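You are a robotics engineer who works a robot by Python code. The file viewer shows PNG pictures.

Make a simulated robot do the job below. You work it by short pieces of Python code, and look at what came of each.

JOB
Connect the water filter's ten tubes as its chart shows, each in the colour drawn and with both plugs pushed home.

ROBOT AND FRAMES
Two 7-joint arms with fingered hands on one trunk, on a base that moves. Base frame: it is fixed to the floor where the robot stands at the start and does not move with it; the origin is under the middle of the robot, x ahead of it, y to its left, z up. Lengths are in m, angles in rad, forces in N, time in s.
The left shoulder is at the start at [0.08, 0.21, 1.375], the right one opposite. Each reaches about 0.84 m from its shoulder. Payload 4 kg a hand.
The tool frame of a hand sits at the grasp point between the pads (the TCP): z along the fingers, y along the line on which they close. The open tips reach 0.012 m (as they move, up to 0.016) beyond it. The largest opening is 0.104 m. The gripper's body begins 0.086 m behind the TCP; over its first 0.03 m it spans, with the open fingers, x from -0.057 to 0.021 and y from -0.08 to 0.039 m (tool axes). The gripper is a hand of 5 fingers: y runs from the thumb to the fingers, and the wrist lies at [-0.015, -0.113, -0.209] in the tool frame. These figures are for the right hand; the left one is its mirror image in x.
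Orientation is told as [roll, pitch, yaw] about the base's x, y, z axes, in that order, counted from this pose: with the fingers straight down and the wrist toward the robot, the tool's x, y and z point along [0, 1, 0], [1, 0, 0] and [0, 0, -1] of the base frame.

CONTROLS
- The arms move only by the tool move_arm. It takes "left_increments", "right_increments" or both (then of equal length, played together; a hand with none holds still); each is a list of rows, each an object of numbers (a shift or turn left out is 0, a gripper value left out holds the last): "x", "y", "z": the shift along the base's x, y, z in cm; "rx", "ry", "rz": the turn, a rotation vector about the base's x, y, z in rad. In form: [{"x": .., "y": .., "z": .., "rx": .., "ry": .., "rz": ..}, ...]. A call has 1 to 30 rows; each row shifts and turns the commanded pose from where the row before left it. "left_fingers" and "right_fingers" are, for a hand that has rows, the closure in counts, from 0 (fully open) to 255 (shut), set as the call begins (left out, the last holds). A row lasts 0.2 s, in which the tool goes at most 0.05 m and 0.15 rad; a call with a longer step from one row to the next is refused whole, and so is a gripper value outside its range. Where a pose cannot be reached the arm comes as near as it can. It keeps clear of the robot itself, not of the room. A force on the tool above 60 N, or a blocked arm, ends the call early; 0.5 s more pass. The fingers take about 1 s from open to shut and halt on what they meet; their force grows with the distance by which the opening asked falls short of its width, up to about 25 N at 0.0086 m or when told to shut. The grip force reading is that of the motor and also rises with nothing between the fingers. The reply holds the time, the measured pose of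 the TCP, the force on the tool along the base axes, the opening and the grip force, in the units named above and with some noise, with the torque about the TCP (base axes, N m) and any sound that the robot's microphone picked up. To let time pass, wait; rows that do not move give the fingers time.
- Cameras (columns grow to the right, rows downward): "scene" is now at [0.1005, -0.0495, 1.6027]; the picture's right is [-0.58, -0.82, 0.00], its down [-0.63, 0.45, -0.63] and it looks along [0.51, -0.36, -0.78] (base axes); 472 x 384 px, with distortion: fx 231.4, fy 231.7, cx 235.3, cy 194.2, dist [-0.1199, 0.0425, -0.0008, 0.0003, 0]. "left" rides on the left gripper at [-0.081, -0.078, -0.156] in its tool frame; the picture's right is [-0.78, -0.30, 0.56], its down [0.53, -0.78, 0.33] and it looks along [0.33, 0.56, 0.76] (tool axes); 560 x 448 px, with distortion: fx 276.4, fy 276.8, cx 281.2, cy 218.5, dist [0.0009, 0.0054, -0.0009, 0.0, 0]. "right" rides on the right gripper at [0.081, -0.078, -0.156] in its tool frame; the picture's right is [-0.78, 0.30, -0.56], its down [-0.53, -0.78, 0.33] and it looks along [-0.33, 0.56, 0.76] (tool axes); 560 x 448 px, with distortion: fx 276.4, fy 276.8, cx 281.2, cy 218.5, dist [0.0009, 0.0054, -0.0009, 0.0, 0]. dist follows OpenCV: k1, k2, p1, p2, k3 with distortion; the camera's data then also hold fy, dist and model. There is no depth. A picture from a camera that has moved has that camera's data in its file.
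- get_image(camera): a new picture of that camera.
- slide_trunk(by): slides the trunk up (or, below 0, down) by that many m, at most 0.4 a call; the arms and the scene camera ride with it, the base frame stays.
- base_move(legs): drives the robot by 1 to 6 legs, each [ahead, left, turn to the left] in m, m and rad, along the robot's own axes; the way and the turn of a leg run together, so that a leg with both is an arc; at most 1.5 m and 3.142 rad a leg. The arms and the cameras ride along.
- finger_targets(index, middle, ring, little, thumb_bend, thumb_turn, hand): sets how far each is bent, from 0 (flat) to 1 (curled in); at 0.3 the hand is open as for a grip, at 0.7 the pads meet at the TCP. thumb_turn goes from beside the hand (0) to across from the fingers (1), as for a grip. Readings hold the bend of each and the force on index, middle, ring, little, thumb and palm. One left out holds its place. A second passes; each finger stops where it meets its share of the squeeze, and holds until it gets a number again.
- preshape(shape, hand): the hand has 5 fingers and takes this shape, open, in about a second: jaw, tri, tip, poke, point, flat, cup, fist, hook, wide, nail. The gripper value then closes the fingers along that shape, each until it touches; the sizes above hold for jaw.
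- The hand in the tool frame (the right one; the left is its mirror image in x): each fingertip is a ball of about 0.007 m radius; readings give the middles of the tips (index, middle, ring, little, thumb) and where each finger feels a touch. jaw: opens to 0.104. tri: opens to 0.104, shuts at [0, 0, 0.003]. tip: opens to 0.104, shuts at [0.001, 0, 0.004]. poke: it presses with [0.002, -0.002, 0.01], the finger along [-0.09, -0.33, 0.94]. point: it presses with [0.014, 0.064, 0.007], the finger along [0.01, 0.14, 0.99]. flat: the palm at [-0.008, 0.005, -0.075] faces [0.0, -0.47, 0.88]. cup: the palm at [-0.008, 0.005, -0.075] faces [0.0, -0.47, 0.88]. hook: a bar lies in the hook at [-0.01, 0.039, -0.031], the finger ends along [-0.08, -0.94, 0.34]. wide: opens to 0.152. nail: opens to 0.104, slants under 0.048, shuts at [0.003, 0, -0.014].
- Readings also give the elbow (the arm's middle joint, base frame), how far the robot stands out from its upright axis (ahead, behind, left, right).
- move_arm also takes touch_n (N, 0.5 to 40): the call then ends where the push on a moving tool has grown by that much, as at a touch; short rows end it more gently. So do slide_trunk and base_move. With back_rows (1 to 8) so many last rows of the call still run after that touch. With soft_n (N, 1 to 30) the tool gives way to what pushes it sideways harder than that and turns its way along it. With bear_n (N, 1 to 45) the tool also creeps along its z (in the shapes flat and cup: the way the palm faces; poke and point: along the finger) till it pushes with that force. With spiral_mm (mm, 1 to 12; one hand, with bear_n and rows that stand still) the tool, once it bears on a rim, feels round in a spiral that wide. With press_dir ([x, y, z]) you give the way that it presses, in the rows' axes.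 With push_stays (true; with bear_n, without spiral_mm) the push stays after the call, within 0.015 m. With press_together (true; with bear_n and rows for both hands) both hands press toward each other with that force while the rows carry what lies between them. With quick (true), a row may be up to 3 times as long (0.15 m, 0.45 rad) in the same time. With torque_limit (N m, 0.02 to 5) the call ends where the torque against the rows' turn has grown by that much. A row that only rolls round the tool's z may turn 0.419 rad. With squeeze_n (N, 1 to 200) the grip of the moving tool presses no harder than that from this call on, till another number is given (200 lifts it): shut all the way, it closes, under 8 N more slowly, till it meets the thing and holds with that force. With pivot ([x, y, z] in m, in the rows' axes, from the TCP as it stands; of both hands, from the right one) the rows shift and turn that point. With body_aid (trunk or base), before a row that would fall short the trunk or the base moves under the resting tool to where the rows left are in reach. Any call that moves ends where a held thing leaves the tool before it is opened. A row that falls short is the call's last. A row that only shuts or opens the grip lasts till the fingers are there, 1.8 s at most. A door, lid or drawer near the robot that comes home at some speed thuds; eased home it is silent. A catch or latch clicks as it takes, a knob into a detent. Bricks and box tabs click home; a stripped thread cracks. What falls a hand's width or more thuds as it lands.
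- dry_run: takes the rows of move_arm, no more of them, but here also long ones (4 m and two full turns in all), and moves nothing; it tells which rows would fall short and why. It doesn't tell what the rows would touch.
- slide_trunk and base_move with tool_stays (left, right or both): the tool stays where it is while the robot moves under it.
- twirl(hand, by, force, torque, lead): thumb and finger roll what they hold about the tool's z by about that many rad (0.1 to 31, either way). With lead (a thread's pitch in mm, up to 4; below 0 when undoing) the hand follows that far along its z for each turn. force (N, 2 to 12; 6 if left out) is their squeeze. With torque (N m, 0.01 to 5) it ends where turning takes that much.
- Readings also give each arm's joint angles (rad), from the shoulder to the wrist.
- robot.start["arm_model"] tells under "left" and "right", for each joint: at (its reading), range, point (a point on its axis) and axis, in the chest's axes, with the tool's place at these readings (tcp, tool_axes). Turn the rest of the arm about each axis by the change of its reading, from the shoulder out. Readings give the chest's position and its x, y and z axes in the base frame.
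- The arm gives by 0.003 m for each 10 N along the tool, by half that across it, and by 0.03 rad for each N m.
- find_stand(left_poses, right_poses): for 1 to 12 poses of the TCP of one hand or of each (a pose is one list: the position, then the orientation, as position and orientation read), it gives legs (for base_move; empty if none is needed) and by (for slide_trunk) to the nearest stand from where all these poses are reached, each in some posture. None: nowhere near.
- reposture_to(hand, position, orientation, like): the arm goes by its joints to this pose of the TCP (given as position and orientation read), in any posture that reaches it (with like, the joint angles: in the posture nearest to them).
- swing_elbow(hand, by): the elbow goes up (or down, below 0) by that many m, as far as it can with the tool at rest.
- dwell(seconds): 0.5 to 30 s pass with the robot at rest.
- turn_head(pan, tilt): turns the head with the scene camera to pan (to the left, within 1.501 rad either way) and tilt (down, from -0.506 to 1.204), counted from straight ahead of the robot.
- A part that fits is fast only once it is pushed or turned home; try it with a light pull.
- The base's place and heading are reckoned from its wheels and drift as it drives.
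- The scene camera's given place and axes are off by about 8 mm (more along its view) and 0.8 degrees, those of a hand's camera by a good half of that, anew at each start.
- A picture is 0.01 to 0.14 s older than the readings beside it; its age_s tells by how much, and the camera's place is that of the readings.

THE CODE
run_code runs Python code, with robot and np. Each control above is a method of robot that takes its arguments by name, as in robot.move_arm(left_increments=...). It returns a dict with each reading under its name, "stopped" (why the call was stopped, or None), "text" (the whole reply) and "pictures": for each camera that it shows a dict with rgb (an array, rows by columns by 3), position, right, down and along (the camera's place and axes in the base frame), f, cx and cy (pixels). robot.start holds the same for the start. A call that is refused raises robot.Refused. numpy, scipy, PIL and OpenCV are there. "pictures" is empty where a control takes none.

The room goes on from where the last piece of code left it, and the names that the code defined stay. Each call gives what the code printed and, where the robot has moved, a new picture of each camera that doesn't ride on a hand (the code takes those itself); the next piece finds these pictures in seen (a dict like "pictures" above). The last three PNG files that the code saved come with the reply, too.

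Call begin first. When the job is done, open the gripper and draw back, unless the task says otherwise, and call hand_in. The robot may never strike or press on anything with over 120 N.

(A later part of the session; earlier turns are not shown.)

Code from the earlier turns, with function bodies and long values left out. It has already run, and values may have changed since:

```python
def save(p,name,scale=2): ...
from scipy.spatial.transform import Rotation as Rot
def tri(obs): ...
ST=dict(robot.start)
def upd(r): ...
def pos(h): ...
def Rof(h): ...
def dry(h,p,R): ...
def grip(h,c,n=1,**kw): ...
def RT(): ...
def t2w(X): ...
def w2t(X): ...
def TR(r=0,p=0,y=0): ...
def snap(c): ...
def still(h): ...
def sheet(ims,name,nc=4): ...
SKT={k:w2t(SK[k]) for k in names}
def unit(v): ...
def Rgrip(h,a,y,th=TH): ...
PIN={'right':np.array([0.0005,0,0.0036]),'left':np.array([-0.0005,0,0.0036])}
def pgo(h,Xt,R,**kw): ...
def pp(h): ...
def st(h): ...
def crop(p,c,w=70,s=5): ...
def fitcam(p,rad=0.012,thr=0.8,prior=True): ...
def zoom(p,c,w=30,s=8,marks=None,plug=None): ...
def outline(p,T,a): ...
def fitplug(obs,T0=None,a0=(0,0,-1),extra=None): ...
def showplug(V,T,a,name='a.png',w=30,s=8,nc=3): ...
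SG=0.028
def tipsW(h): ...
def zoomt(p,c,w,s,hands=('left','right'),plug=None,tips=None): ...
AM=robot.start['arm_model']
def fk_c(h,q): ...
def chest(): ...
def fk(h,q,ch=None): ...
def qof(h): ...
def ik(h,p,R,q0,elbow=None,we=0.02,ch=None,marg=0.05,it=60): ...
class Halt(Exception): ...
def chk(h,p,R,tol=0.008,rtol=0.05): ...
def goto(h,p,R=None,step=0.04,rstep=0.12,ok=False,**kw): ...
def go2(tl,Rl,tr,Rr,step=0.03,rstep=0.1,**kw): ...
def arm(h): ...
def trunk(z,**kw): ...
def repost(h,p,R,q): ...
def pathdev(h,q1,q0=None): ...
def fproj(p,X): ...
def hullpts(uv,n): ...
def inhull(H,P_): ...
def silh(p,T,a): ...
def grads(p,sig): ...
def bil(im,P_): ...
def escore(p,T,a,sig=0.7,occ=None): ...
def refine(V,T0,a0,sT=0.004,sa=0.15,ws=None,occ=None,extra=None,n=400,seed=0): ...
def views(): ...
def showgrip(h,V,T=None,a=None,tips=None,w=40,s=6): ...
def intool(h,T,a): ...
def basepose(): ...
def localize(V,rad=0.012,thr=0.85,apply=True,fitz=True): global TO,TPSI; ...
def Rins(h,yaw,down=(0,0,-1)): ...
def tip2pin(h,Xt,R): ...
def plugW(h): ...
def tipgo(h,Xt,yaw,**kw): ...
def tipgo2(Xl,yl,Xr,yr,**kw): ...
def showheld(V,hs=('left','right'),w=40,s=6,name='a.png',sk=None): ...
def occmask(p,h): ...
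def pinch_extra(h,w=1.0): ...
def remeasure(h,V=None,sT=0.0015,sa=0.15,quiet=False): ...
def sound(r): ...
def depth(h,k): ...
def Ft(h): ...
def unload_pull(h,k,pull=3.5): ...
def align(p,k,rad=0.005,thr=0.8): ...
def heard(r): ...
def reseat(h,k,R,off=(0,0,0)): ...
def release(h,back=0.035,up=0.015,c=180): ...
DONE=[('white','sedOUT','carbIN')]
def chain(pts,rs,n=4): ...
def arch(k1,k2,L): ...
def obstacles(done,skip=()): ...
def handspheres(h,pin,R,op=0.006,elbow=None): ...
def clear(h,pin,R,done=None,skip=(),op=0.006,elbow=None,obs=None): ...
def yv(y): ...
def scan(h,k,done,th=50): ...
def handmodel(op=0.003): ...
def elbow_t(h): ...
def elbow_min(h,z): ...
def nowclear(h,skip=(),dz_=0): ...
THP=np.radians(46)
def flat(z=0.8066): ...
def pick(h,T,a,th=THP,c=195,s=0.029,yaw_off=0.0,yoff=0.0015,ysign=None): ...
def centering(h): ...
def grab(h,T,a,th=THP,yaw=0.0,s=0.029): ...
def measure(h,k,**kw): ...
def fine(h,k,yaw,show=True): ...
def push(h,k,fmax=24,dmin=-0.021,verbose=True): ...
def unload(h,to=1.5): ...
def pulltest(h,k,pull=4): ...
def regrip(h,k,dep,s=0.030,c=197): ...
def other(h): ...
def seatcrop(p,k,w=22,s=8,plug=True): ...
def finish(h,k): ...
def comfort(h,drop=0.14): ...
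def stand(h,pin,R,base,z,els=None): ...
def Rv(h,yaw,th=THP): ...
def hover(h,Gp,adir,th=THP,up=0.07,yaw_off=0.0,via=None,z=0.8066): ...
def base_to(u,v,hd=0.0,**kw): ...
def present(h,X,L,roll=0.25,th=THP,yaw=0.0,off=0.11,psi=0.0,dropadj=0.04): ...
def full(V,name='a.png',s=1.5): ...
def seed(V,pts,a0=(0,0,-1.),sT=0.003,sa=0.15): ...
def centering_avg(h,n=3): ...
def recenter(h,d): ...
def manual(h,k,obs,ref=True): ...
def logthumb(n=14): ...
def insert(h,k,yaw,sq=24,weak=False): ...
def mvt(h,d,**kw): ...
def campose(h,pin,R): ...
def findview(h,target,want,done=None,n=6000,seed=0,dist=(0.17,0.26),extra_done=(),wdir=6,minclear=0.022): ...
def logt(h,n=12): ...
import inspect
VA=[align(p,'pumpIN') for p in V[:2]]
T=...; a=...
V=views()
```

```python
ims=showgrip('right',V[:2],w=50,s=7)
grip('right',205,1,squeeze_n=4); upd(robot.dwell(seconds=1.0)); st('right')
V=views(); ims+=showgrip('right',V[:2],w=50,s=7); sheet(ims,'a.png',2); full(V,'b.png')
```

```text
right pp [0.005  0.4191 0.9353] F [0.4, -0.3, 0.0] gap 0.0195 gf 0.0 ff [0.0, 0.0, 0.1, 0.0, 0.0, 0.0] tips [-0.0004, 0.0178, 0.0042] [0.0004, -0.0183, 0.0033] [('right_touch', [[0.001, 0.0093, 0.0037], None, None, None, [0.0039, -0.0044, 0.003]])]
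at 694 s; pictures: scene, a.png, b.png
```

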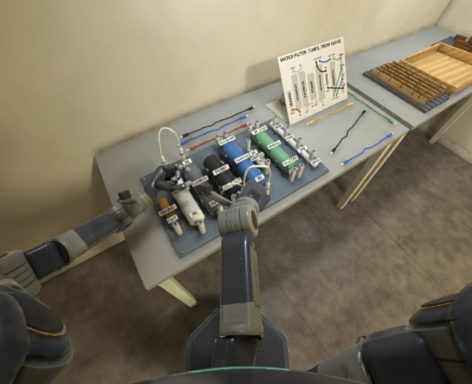

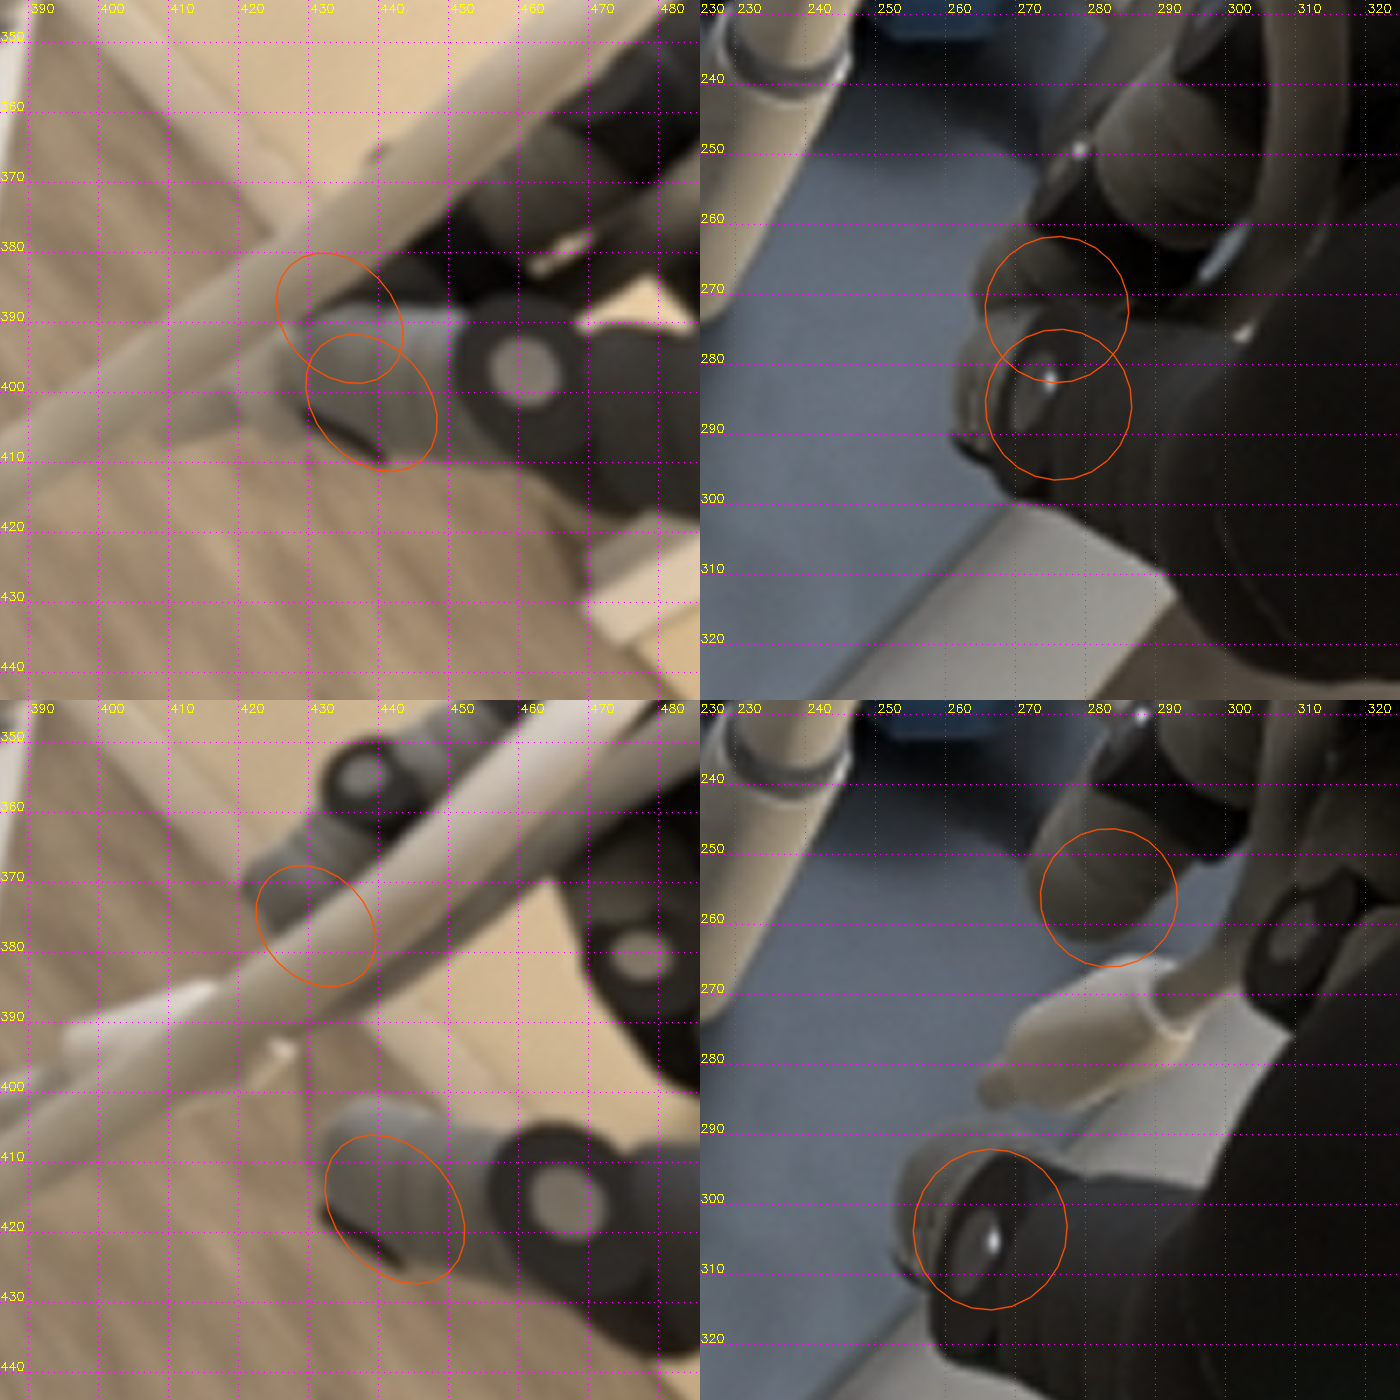

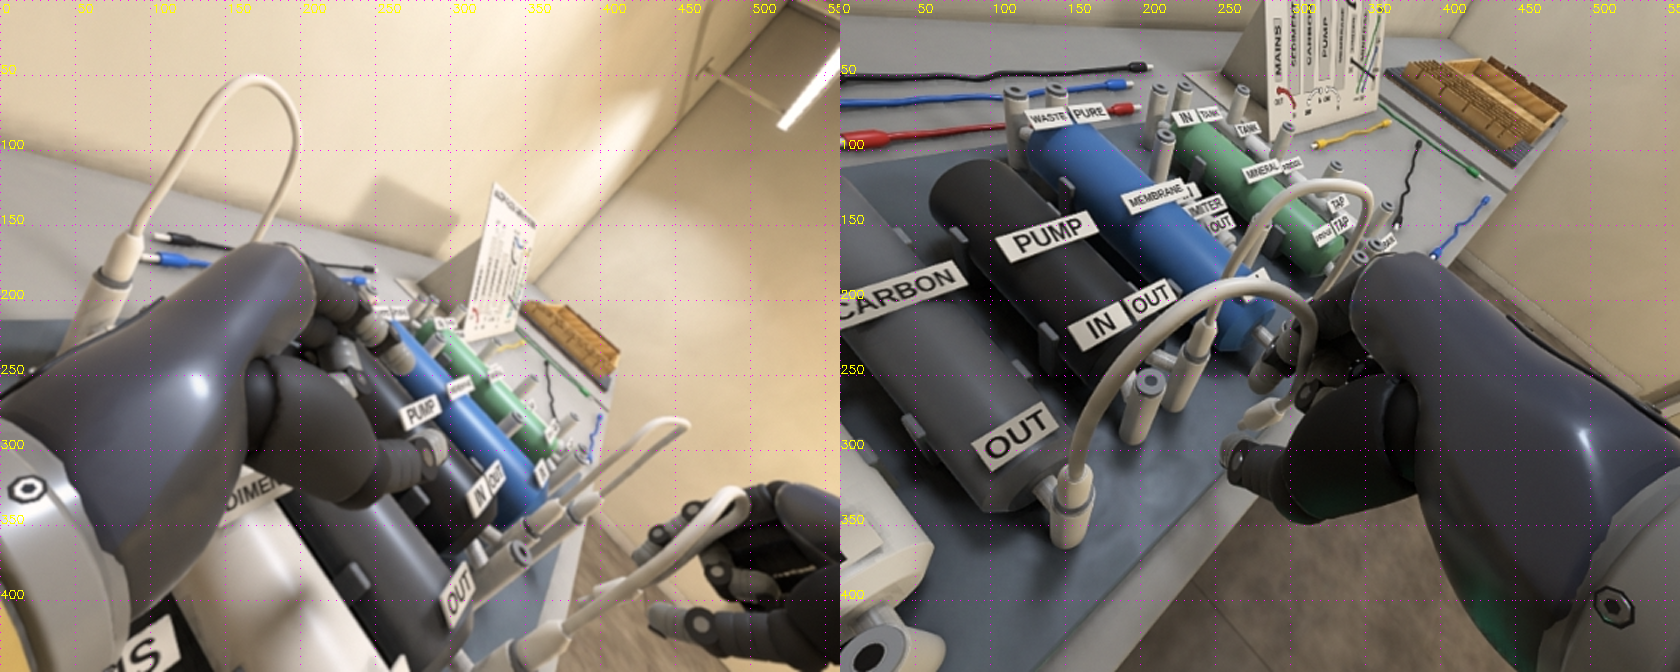

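```python
VA=[align(p,'pumpIN') for p in V[:2]]
T,a=fitplug([(VA[0],0.015,(397,396.5)),(VA[0],0.044,(423,389)),(VA[1],0.0,(267,283.5)),(VA[1],0.044,(291,270))],T0=t2w([0.0,0.41,0.87]),a0=np.array([0,0,-1.]))
T,a=refine(VA,T,a,sT=0.002,sa=0.1)
print('tool',intool('right',T,a), 'grip pt tool',(T-a*0.029-pos('right'))@Rof('right'))
sheet([zoom(VA[0],(405,395),45,9,plug=(T,a)),zoom(VA[1],(285,275),45,9,plug=(T,a))],'a.png',2)
print(ST['right_fingertips'])
```

```text
align left ['pumpIN'] [-0.3  0.7 -1.1]
 align right ['pumpIN'] [-0.7 -0.  -0.2]
res [ 0.17  1.09 -0.07  0.03 -0.13 -0.76 -0.03 -0.35  0.  ]
refine [0.0096 0.3886 0.8733] [ 0.1849 -0.0511 -0.9814] [np.float64(0.36), np.float64(0.42)]
right tip [-0.0259  0.0191  0.0648] axis [-0.1321 -0.0415  0.9904] theta 7.6 s_grip 0.0631 off [ 0.0176 -0.022   0.0014]
tool (array([-0.0259,  0.0191,  0.0648]), array([-0.1321, -0.0415,  0.9904])) grip pt tool [-0.0221  0.0203  0.0361]
[[-0.0004, 0.0178, 0.0042], [-0.0096, -0.0044, -0.0473], [-0.0257, -0.0067, -0.0559], [-0.0362, -0.007, -0.0619], [0.0004, -0.0183, 0.0033]]
at 694 s; pictures: a.png
```

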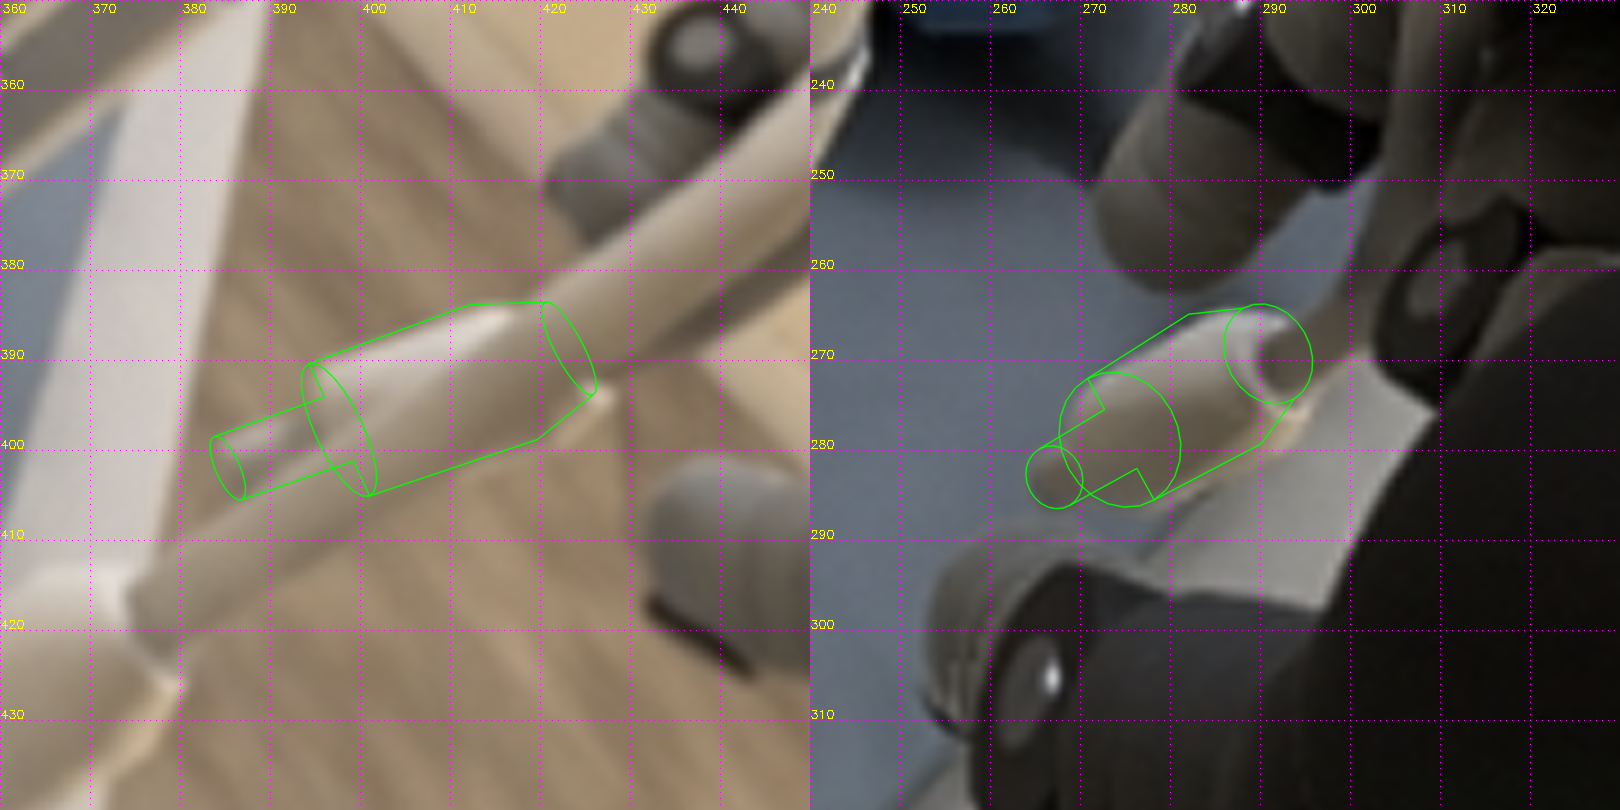

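```python
R=Rv('right',-1.15); b=unit((R[:,2]@RT())*[1,1,0]); print(b)
G=np.array([-0.035,0.365,0.895])
print(dry('right',t2w(G)-R@PIN['right'],R)); print(clear('right',G,R,op=0.02))
grip('right',180,1,squeeze_n=4)
pgo('right',G,R,step=0.006,rstep=0.04); upd(robot.dwell(seconds=1.5)); st('right'); arm('right')
V=views(); full(V)
```

```text
[ 0.9128  0.4085 -0.    ]
every row is in reach
right fingertips at the last pose, as now bent (base frame): [[0.491, -0.007, 0.895], [0.445, 0.008, 0.924], [0.427, 0.008, 0.919], [0.415, 0.007, 0.915], [0.484, 0.029, 0.896]]
(0.049, 'index', 'plug memIN')
right pp [-0.0337  0.3648  0.8957] F [0.7, 0.0, 0.3] gap 0.028 gf 0.2 ff [0.0, 0.0, 0.0, 0.1, 0.0, 0.0] tips [0.0005, 0.0224, 0.0039] [-0.0006, -0.0236, 0.003] [('right_touch', [[0.001, 0.0093, 0.0037], None, None, None, [0.0039, -0.0044, 0.003]])]
right q [ 0.82  -0.386 -0.723  1.745  0.195 -0.531  0.501] sh [-0.426   0.4691  1.322 ] el [-0.4642  0.5904  1.0496] wr [-0.2295  0.4031  1.0337]
at 700 s; pictures: scene, a.png
```

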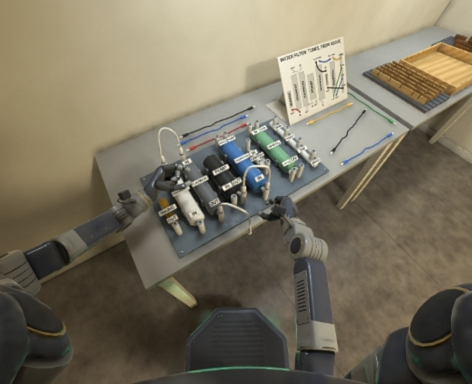

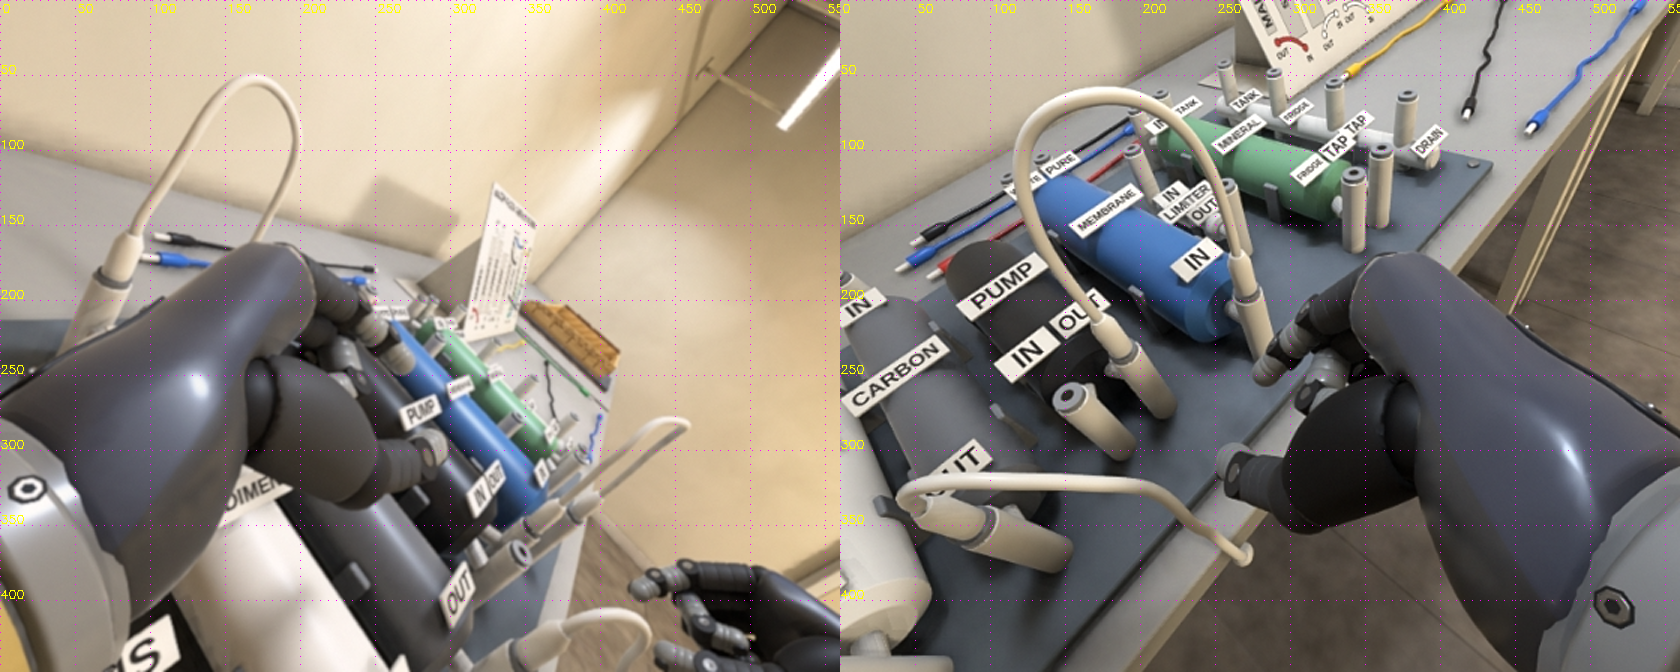

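```python
upd(robot.dwell(seconds=1.5)); V=views()
sheet([zoom(V[1],(262,365),30,12),zoom(V[2],(248,228),30,12)],'a.png',2)
X,e=tri([(V[1],(270,369)),(V[2],(250,232))]); print(w2t(X),e)
```

```text
[-0.0337  0.4086  0.763 ] [0.0005971139498474291, 0.0005971139498474596]
at 701 s; pictures: scene, a.png
```

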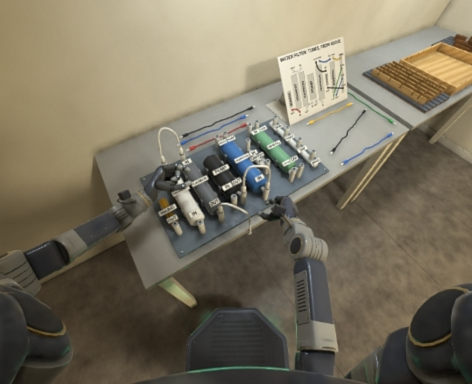

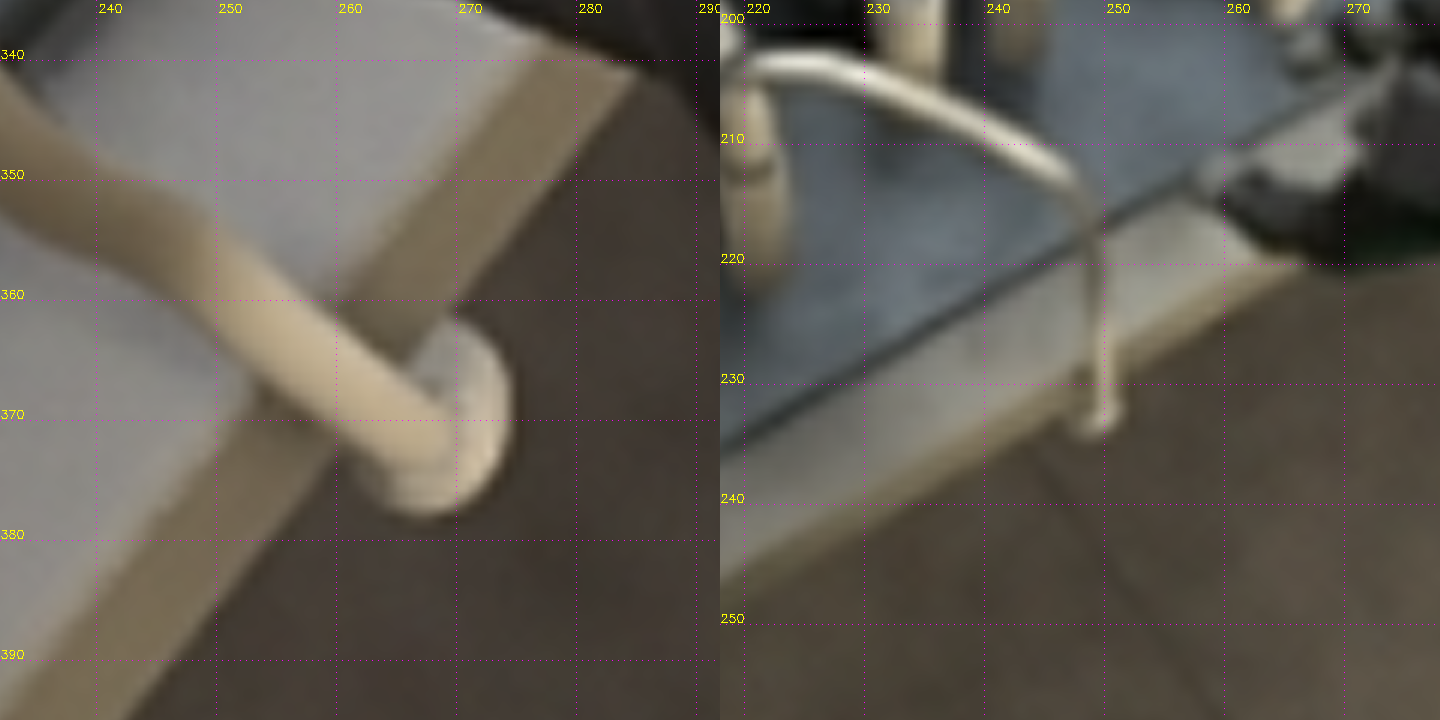

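```python
scan('right','pumpIN',DONE,46)
for yw in (-70,-90,-110):
    R=Rgrip('right',[0.3,0,-0.95],yv(np.radians(yw)),THP)
    for G in ([-0.10,0.39,0.80],[-0.04,0.41,0.76]):
        q,e,pts=ik('right',t2w(G)-R@PIN['right'],R,qof('right'))
        print(yw,G,np.round(q,2),round(e,4),'el',w2t(pts[3]),'wr',w2t(pts[5]))
        print('   ',dry('right',t2w(G)-R@PIN['right'],R).split('\n')[0][:300])
print(np.round(AM['right']['range'],2))
```

```text
right pumpIN -90:-2(index/plug pumpOUT) -75:-5(index/plug pumpOUT) -60:-8(index/arch pumpOUT) -45:-6(index/arch pumpOUT) -30:-7(curl/arch pumpOUT) -15:-10(palm/arch pumpOUT) 0:-33(wrist/arch pumpOUT) 15:-19(wrist/arch pumpOUT) 30:0(thumb/arch pumpOUT) 45:-6(thumb/arch pumpOUT) 60:-8(thumb/arch pumpOUT) 75:-5(thumb/plug pumpOUT) 90:0(thumb/plug pumpOUT)
-70 [-0.1, 0.39, 0.8] [-0.68 -0.41  0.14  1.26  0.84  0.51  0.61] 0.0 el [-0.5631  0.4535  1.0549] wr [-0.3243  0.4435  0.8725]
    every row is in reach
-70 [-0.04, 0.41, 0.76] [-0.26 -0.16 -0.18  0.95  0.59  0.54  0.73] 0.0 el [-0.4911  0.4842  1.0289] wr [-0.2643  0.4635  0.8325]
    every row is in reach
-90 [-0.1, 0.39, 0.8] [ 0.37 -0.46 -0.47  1.26  0.6   0.48  0.61] 0.0 el [-0.5243  0.5829  1.0617] wr [-0.2975  0.5035  0.8809]
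    every row is in reach
-90 [-0.04, 0.41, 0.76] [ 0.94 -0.35 -0.99  0.92  0.47  0.59  0.66] 0.0 el [-0.4519  0.5803  1.0439] wr [-0.2375  0.5235  0.8409]
    every row is in reach
-110 [-0.1, 0.39, 0.8] [ 1.04 -0.7  -0.69  1.22  0.29  0.52  0.7 ] 0.0 el [-0.4347  0.6731  1.1013] wr [-0.2534  0.551   0.8949]
    every row is in reach
-110 [-0.04, 0.41, 0.76] [ 1.41 -0.63 -0.95  0.84  0.16  0.69  0.73] 0.0 el [-0.3697  0.647   1.0862] wr [-0.1934  0.571   0.8549]
    every row is in reach
[[-1.87  1.87]
 [-1.15  2.16]
 [-2.57  2.57]
 [ 0.03  2.57]
 [-2.86  2.86]
 [-2.01  2.01]
 [-3.    3.  ]]
at 701 s; pictures: scene
```

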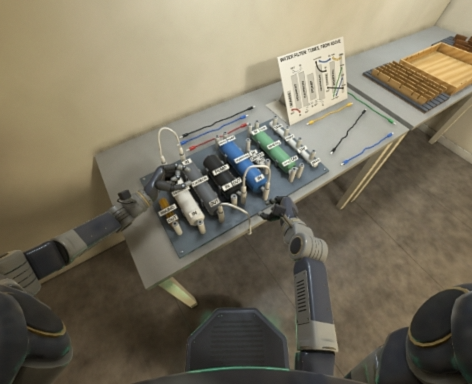

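```python
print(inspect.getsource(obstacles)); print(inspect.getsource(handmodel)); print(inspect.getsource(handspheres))
for done in (DONE,DONE+[('white','carbOUT','pumpIN')]):
    ob=obstacles(done,['pumpIN']); out=[]
    for y in range(-150,-60,10):
        c=clear('right',SKT['pumpIN']+[0,0,0.014],Rv('right',np.radians(y)),obs=ob); out.append('%d:%d%s'%(y,c[0]*1000,'('+c[1]+'/'+c[2]+')'))
    print(' '.join(out))
R=Rgrip('right',[0.3,0,-0.95],yv(np.radians(-100)),THP)
pgo('right',[-0.10,0.375,0.89],Rof('right'),step=0.02)
pgo('right',[-0.105,0.40,0.80],R,step=0.02,rstep=0.08); still('right'); arm('right')
V=views(); full(V)
```

```text
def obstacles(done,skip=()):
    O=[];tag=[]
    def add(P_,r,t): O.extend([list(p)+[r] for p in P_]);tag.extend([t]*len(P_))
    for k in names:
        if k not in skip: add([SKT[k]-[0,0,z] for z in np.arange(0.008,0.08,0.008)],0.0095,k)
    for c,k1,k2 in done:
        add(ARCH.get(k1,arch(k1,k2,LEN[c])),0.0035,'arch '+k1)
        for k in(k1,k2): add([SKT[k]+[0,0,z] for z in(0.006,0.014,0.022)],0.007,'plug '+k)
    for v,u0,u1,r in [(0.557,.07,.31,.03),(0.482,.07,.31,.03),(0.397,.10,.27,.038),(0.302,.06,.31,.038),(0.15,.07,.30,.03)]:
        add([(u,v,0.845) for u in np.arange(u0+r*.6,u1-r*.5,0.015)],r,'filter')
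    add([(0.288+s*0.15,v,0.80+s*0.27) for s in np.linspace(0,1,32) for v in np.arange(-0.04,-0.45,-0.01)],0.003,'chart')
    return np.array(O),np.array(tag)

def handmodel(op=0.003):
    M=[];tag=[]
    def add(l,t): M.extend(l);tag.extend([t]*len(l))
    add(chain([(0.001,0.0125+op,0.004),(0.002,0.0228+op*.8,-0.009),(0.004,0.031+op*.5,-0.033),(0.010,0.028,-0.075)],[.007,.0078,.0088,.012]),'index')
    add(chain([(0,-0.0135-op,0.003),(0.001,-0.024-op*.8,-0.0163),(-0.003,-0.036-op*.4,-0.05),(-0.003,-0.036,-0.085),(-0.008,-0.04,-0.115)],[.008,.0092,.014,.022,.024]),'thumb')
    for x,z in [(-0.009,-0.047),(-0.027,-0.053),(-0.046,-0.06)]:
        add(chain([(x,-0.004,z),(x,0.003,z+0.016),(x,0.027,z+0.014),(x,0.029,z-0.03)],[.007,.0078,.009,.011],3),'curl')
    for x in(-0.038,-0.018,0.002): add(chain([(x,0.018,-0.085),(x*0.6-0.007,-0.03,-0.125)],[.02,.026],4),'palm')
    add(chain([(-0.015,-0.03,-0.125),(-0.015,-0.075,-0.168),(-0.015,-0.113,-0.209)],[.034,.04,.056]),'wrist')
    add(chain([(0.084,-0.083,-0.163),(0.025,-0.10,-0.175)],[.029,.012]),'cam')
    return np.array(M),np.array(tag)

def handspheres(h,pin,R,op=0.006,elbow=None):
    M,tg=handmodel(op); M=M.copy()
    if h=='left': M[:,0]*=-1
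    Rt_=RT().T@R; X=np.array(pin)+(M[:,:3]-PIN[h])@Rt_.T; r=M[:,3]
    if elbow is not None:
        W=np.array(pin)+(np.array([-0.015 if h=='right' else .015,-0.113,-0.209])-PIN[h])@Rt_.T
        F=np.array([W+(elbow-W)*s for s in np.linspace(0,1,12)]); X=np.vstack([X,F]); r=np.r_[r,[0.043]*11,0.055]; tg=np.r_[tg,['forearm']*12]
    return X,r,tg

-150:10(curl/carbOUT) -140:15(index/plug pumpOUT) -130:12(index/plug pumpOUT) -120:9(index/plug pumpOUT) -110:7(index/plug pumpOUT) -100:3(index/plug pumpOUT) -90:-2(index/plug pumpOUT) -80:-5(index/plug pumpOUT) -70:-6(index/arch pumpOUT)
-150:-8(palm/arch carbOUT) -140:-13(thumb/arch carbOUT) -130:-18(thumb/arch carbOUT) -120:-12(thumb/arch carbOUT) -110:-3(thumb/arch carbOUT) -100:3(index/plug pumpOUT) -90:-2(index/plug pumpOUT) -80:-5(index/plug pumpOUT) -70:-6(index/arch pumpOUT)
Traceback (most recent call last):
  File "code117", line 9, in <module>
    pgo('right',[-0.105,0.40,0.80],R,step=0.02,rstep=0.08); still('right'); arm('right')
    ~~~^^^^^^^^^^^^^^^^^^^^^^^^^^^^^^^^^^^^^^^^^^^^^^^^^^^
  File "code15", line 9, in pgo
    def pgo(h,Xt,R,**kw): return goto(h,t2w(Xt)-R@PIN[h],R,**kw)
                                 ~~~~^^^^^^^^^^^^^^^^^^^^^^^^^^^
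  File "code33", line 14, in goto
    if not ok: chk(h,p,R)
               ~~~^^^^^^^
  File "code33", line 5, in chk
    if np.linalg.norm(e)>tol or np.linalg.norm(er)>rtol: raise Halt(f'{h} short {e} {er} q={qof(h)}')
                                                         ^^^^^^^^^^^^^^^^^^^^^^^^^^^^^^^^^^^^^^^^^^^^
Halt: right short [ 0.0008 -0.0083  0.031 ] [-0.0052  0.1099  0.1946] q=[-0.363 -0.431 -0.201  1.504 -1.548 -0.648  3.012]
at 706 s; pictures: scene
```

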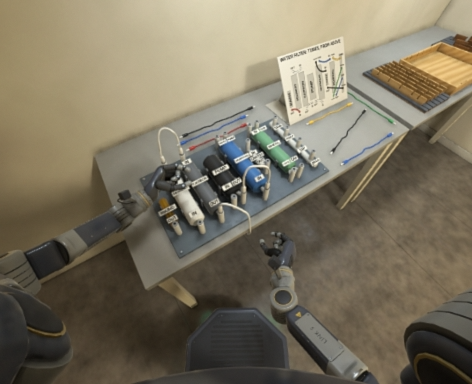

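```python
st('right'); arm('right'); print(basepose(),ST['chest position'])
c0,Rb0=chest()
def chat(base,z):
    u,v,hd=base; Rb=RT()@Rot.from_euler('z',hd).as_matrix()
    b0=basepose(); Rb0_=RT()@Rot.from_euler('z',b0[2]).as_matrix()
    c0,R0=chest(); off=Rb0_.T@(c0-t2w([b0[0],b0[1],0])); off[2]=0
    c=t2w([u,v,0])+Rb@off; c[2]=z
    return c,Rb@Rb0_.T@R0
def iks(h,G,R,base,z,q0,el=None):
    ch=chat(base,z); q,e,pts=ik(h,t2w(G)-R@PIN[h],R,q0,None if el is None else t2w(el),ch=ch)
    rg=np.array(AM[h]['range']); m=np.minimum(q-rg[:,0],rg[:,1]-q)
    print(h,'z',z,np.round(q,2),'e%.3f m%.2f'%(e,m.min()),'el',np.round(w2t(pts[3]),2),'wr',np.round(w2t(pts[5]),2)); return q
for z in (1.32,1.2,1.1,1.05):
    R=Rgrip('right',[0.3,0,-0.95],yv(np.radians(-100)),THP)
    iks('right',[-0.04,0.41,0.76],R,basepose(),z,[0.9,-0.4,-0.9,1.7,-0.5,-0.6,1.0])
for z in (1.32,1.25,1.2):
    iks('right',SKT['pumpIN']+[0,0,0.02],Rv('right',np.radians(-100)),basepose(),z,[0.9,-0.4,-0.9,1.7,-0.5,-0.6,1.0])
```

```text
right pp [-0.1023  0.3927  0.8306] F [0.2, -0.2, -0.4] gap 0.028 gf 0.1 ff [0.0, 0.0, 0.1, 0.0, 0.1, 0.0] tips [0.0005, 0.0224, 0.0039] [-0.0006, -0.0236, 0.003] [('right_touch', [[0.001, 0.0093, 0.0037], None, None, None, [0.0039, -0.0044, 0.003]])]
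right q [-0.363 -0.431 -0.201  1.504 -1.548 -0.648  3.012] sh [-0.4263  0.4685  1.3219] el [-0.5678  0.4912  1.0576] wr [-0.2937  0.4997  0.9342]
(np.float64(-0.38664585647252087), np.float64(0.6862342416892367), np.float64(-0.5520796850741428)) [0.2305, 0.41, 1.3215]
right z 1.32 [ 1.56 -0.72 -0.66  0.9  -0.71  0.69  1.17] e0.000 m0.31 el [-0.33  0.66  1.11] wr [-0.22  0.55  0.85]
right z 1.2 [ 1.35 -1.01 -0.66  1.47 -0.81  0.4   1.29] e0.000 m0.14 el [-0.35  0.72  1.05] wr [-0.22  0.55  0.85]
right z 1.1 [ 1.2  -1.1  -0.8   1.82 -0.58  0.16  1.04] e0.038 m0.05 el [-0.39  0.74  0.98] wr [-0.22  0.53  0.84]
right z 1.05 [ 1.18 -1.1  -0.89  1.97 -0.53  0.08  0.88] e0.106 m0.05 el [-0.4   0.74  0.93] wr [-0.22  0.51  0.83]
right z 1.32 [ 1.48 -0.78 -1.45  1.29 -1.78 -0.65  2.28] e0.000 m0.37 el [-0.35  0.67  1.11] wr [-0.08  0.56  1.04]
right z 1.25 [ 1.44 -0.86 -1.52  1.48 -1.63 -0.74  2.02] e0.000 m0.29 el [-0.35  0.68  1.06] wr [-0.08  0.56  1.04]
right z 1.2 [ 1.45 -0.88 -1.64  1.58 -1.54 -0.85  1.87] e0.000 m0.27 el [-0.35  0.69  1.01] wr [-0.08  0.56  1.04]
at 706 s; pictures: none, as the robot has not moved
```

```python
def shoulder(h,base,z):
    u,v,hd=base; s=1 if h=='left' else -1
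    return np.array([u,v,z])+Rot.from_euler('z',hd).apply([0.078,s*0.21,0])
def elb(h,base,z,el=(0.12,0.2,-0.17)):
    s=1 if h=='left' else -1
    return shoulder(h,base,z)+Rot.from_euler('z',base[2]).apply([el[0],s*el[1],el[2]])
Q0=[0.9,0.9,-1.5,1.8,0.7,-1.0,0.8]
for base in [(-0.45,0.95,-1.0),(-0.40,1.05,-1.15),(-0.55,0.9,-0.8)]:
    print(base)
    for z in (1.2,1.05):
        R=Rgrip('right',[0.3,0,-0.95],yv(np.radians(-100)),THP)
        iks('right',[-0.04,0.41,0.76],R,base,z,Q0,elb('right',base,z,(0.1,0.1,-0.25)))
    for z in (1.3,1.2):
        iks('right',SKT['pumpIN']+[0,0,0.02],Rv('right',np.radians(-100)),base,z,Q0,elb('right',base,z,(0.1,0.1,-0.25)))
    iks('left',pp('left'),Rof('left'),base,1.25,qof('left'))
upd(robot.turn_head(pan=1.3,tilt=0.8)); save(snap('scene'),'a.png',2); upd(robot.turn_head(pan=0.0,tilt=1.0))
```

```text
(-0.45, 0.95, -1.0)
right z 1.2 [-0.13  0.61 -0.81  0.68 -1.   -0.45  2.95] e0.011 m0.05 el [-0.49  0.64  0.95] wr [-0.22  0.55  0.85]
right z 1.05 [ 0.07  0.67 -0.92  1.21 -0.36 -0.76  2.3 ] e0.000 m0.70 el [-0.51  0.61  0.81] wr [-0.22  0.55  0.85]
right z 1.3 [-0.62  1.16 -0.59  0.08 -0.59 -0.49  2.54] e0.135 m0.05 el [-0.34  0.66  1.16] wr [-0.06  0.58  1.08]
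right z 1.2 [-0.44  1.06 -0.6   0.53 -0.29 -0.85  2.1 ] e0.000 m0.49 el [-0.37  0.63  1.04] wr [-0.08  0.56  1.04]
left z 1.25 [ 0.94  0.96 -1.69  0.84  0.59  0.53  1.8 ] e0.000 m0.81 el [0.02 1.   1.08] wr [0.14 0.76 0.95]
(-0.4, 1.05, -1.15)
right z 1.2 [-0.32  0.9  -0.68  0.1   1.04  0.21  0.96] e0.000 m0.06 el [-0.41  0.72  1.  ] wr [-0.22  0.55  0.85]
right z 1.05 [-0.03  0.81 -0.74  0.9  -0.09 -0.48  1.98] e0.000 m0.87 el [-0.48  0.7   0.83] wr [-0.22  0.55  0.85]
right z 1.3 [-0.57  1.18 -0.49  0.08 -0.48 -0.3   2.21] e0.161 m0.05 el [-0.33  0.74  1.17] wr [-0.08  0.6   1.09]
right z 1.2 [-0.56  1.35 -0.55  0.08 -0.19 -0.41  1.96] e0.161 m0.05 el [-0.32  0.72  1.12] wr [-0.06  0.58  1.09]
left z 1.25 [ 0.9   0.87 -1.49  0.85  0.64  0.4   1.6 ] e0.000 m0.82 el [0.05 1.03 1.05] wr [0.14 0.76 0.95]
(-0.55, 0.9, -0.8)
right z 1.2 [-0.28  0.69 -0.61  0.5  -1.09 -0.58  2.95] e0.047 m0.05 el [-0.49  0.6   0.96] wr [-0.22  0.55  0.85]
right z 1.05 [-0.03  0.73 -0.84  1.08 -0.49 -0.89  2.47] e0.000 m0.53 el [-0.52  0.56  0.82] wr [-0.22  0.55  0.85]
right z 1.3 [-0.61  1.23 -0.55  0.08 -0.65 -0.58  2.65] e0.230 m0.05 el [-0.37  0.64  1.18] wr [-0.08  0.6   1.12]
right z 1.2 [-0.55  1.31 -0.54  0.08 -0.45 -0.73  2.35] e0.076 m0.05 el [-0.37  0.62  1.1 ] wr [-0.07  0.57  1.06]
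left z 1.25 [ 0.23  1.04 -1.74  0.08  0.56  1.07  2.33] e0.241 m0.05 el [-0.11  0.87  1.1 ] wr [0.08 0.69 0.94]
at 710 s; pictures: scene, a.png
```

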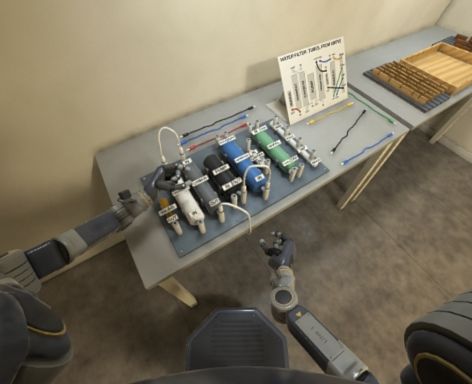

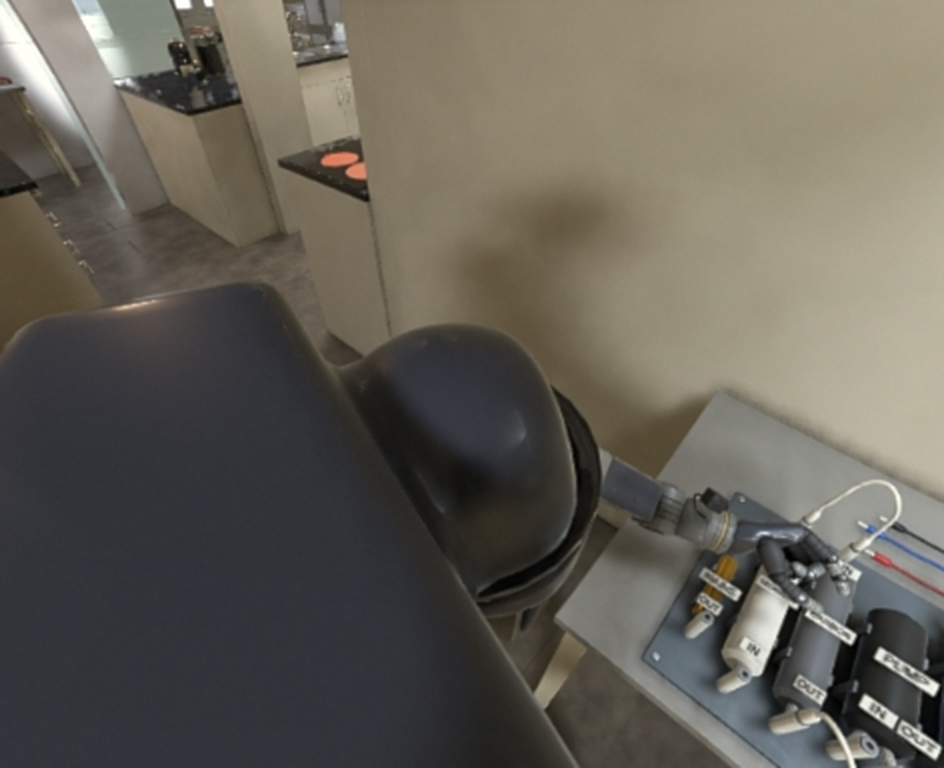

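```python
pgo('left',pp('left')+[0,0.02,0.06],Rof('left'),step=0.02)
pgo('left',[0.12,0.56,1.10],TR(-0.9,0,-0.55),step=0.03); arm('left')
pgo('right',[-0.11,0.36,0.90],Rv('right',-1.15),step=0.02,rstep=0.08); arm('right')
base_to(-0.40,0.92,-0.95)
arm('left');arm('right'); print(pp('left'),pp('right'))
```

```text
left q [ 1.15   1.768 -2.136  1.806  0.377  0.195  2.274] sh [-0.2079  0.8267  1.3207] el [0.0242 1.005  1.3897] wr [0.113  0.772  1.2216]
right q [-0.925 -0.607  0.445  1.897 -0.384 -0.461  1.82 ] sh [-0.4277  0.469   1.3212] el [-0.6041  0.4091  1.0853] wr [-0.3077  0.3966  1.0367]
base [-0.401  0.924 -0.957]
left q [ 1.152  1.766 -2.136  1.805  0.377  0.201  2.274] sh [-0.1829  0.9817  1.3201] el [0.1005 1.0555 1.3883] wr [0.0914 0.8062 1.2204]
right q [-0.929 -0.606  0.445  1.897 -0.384 -0.471  1.819] sh [-0.5256  0.739   1.3209] el [-0.7113  0.752   1.0848] wr [-0.4429  0.6255  1.0364]
[0.0162 0.6088 1.1004] [-0.2759  0.5134  0.9004]
at 719 s; pictures: scene
```

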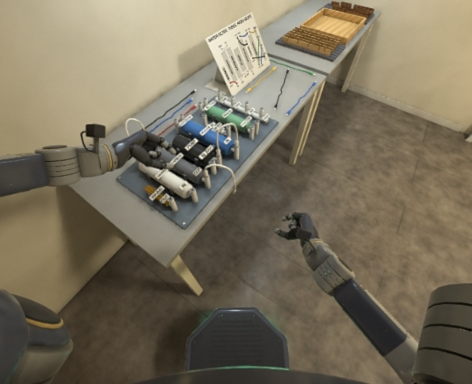

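```python
trunk(1.2,tool_stays='both'); arm('left'); arm('right')
G=np.array([-0.15,0.42,0.89]); R=Rv('right',np.radians(-90))
for el in [(0.05,0.05,-0.28),(0.0,0.1,-0.28),(0.1,0.1,-0.25)]:
    q=iks('right',G,R,basepose(),1.2,[0.0,0.5,-0.8,1.3,-0.4,-0.8,2.0],elb('right',basepose(),1.2,el)); print(pathdev('right',q))
```

```text
left q [ 1.152  1.766 -2.135  1.805  0.377  0.201  2.272] sh [-0.1832  0.9815  1.3202] el [0.1001 1.0554 1.3885] wr [0.0911 0.806  1.2208]
right q [-0.929 -0.606  0.445  1.897 -0.384 -0.471  1.819] sh [-0.5259  0.7386  1.3208] el [-0.7115  0.7516  1.0847] wr [-0.4431  0.6252  1.0364]
right z 1.2 [ 0.73  0.25 -1.07  1.8  -0.02 -0.96  1.34] e0.000 m0.77 el [-0.55  0.67  0.91] wr [-0.31  0.53  1.03]
[[-0.2798  0.5149  0.9019]
 [-0.2395  0.5461  0.898 ]
 [-0.1896  0.5526  0.9198]
 [-0.1475  0.5356  0.9556]
 [-0.1244  0.5028  0.991 ]
 [-0.1253  0.4623  1.013 ]
 [-0.1529  0.42    1.0125]]
right z 1.2 [ 0.86  0.34 -1.25  1.8  -0.01 -0.96  1.45] e0.000 m0.77 el [-0.57  0.65  0.92] wr [-0.31  0.53  1.03]
[[-0.2798  0.5149  0.9019]
 [-0.2305  0.552   0.9018]
 [-0.1724  0.5589  0.9323]
 [-0.1271  0.5395  0.9761]
 [-0.106   0.5045  1.0139]
 [-0.1134  0.4628  1.029 ]
 [-0.1529  0.42    1.0125]]
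right z 1.2 [ 0.94  0.5  -1.47  1.8   0.01 -0.96  1.65] e0.000 m0.77 el [-0.59  0.61  0.94] wr [-0.31  0.53  1.03]
[[-0.2798  0.5149  0.9019]
 [-0.2139  0.5593  0.9112]
 [-0.1438  0.5662  0.9576]
 [-0.0951  0.545   1.0146]
 [-0.0776  0.5096  1.0539]
 [-0.0941  0.4667  1.055 ]
 [-0.1529  0.42    1.0125]]
at 719 s; pictures: scene
```

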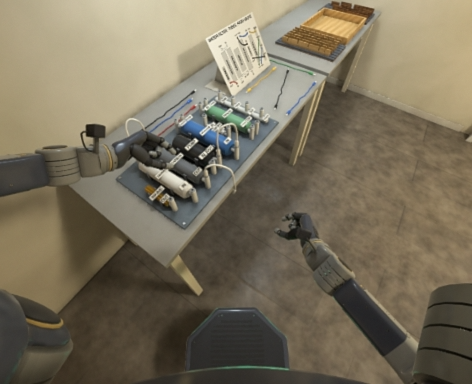

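```python
r=robot.slide_trunk(by=-0.12,tool_stays='both'); print(r['text'][:600]); upd(r); arm('left'); arm('right')
```

```text
time_s: 719.6
left_position: [0.6001, 0.236, 1.1023]
left_orientation: [-0.895, -0.006, -1.198]
left_wrist_force: [0.5, 0.2, 0.0]
left_torque: [0.0, 0.03, 0.0]
left_finger_gap: 0.0312
left_grip_force: 0.1
left_shape: tip
left_bend: [0.57, 0.93, 0.95, 0.96, 0.57, 1.0]
left_finger forces: [0.0, 0.0, 0.0, 0.0, 0.0, 0.0]
left_fingertips: [[-0.0001, 0.0227, 0.0034], [0.0087, -0.0036, -0.0469], [0.0251, -0.0065, -0.0547], [0.0356, -0.0081, -0.0617], [0.0008, -0.0242, 0.003]]
left_joint angles: [1.152, 1.766, -2.135, 1.805, 0.377, 0.201, 2.272]
left_elbow: [0.7929, 0.6449, 1.3906]
left hand out of re
left q [ 1.152  1.766 -2.135  1.805  0.377  0.201  2.272] sh [-0.1832  0.9814  1.3202] el [0.1001 1.0553 1.3885] wr [0.0912 0.8059 1.2208]
right q [-0.929 -0.606  0.445  1.897 -0.384 -0.471  1.819] sh [-0.5259  0.7385  1.3208] el [-0.7115  0.7516  1.0847] wr [-0.443   0.6251  1.0363]
at 720 s; pictures: scene
```

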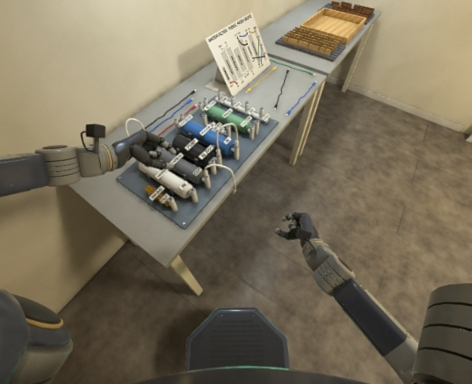

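```python
t=r['text']; print(t[t.find('left hand out'):][:300])
upd(robot.swing_elbow(hand='left',by=-0.22)); arm('left')
pgo('left',[0.10,0.60,1.16],TR(-1.2,0,-0.6),step=0.03); arm('left')
trunk(1.2); arm('left'); arm('right'); print(pp('left'),pp('right'))
```

```text
left hand out of reach, approached as far as the arm can: row 1
right_position: [0.2879, 0.2159, 0.9024]
right_orientation: [0.805, 0.003, -1.803]
right_wrist_force: [0.2, -0.2, -0.6]
right_torque: [-0.01, 0.01, -0.04]
right_finger_gap: 0.028
right_grip_force: 0.0
right_shape: tip
right_bend: [0.57,
left q [ 1.218  1.644 -2.021  1.803 -0.407  0.202  2.96 ] sh [-0.1818  0.9825  1.3218] el [0.1018 1.0777 1.3519] wr [0.0927 0.8071 1.221 ]
left q [ 1.368  1.524 -1.899  1.759  0.017  0.113  2.749] sh [-0.1813  0.9825  1.3206] el [0.0858 1.1203 1.3125] wr [0.1231 0.8357 1.2226]
left q [ 1.365  1.536 -1.902  1.761  0.089  0.113  2.686] sh [-0.1817  0.9817  1.1998] el [0.0859 1.1186 1.1954] wr [0.1226 0.8346 1.1038]
right q [-0.93  -0.606  0.447  1.899 -0.384 -0.473  1.822] sh [-0.5244  0.7388  1.2004] el [-0.71    0.7517  0.9643] wr [-0.4415  0.6251  0.9167]
[0.1008 0.5999 1.0392] [-0.2754  0.5127  0.7785]
at 724 s; pictures: scene
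```

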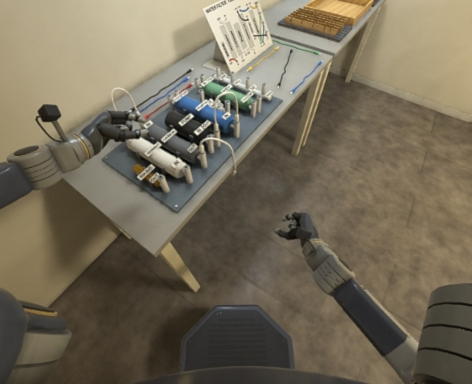

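```python
G=np.array([-0.18,0.41,0.85]); R=Rv('right',np.radians(-90))
q=iks('right',G,R,basepose(),1.2,[0.0,0.5,-0.8,1.3,-0.4,-0.8,2.0],elb('right',basepose(),1.2,(0.0,0.1,-0.28))); print(pathdev('right',q))
repost('right',t2w(G)-R@PIN['right'],R,q); arm('right'); print(pp('right'))
V=views(); full(V)
```

```text
right z 1.2 [ 1.23  0.33 -1.57  1.75  0.03 -0.8   1.4 ] e0.000 m0.64 el [-0.6   0.67  0.92] wr [-0.34  0.52  0.99]
[[-0.2783  0.5143  0.7826]
 [-0.2259  0.5578  0.7811]
 [-0.1625  0.5619  0.817 ]
 [-0.1172  0.5343  0.8652]
 [-0.103   0.4916  0.8984]
 [-0.1234  0.4467  0.8964]
 [-0.1829  0.41    0.8521]]
right q [ 1.241  0.26  -1.538  1.765  0.03  -0.803  1.323] sh [-0.5242  0.7394  1.1997] el [-0.5855  0.6888  0.9098] wr [-0.3436  0.5278  0.9869]
[-0.1796  0.4092  0.8491]
at 729 s; pictures: scene, a.png
```

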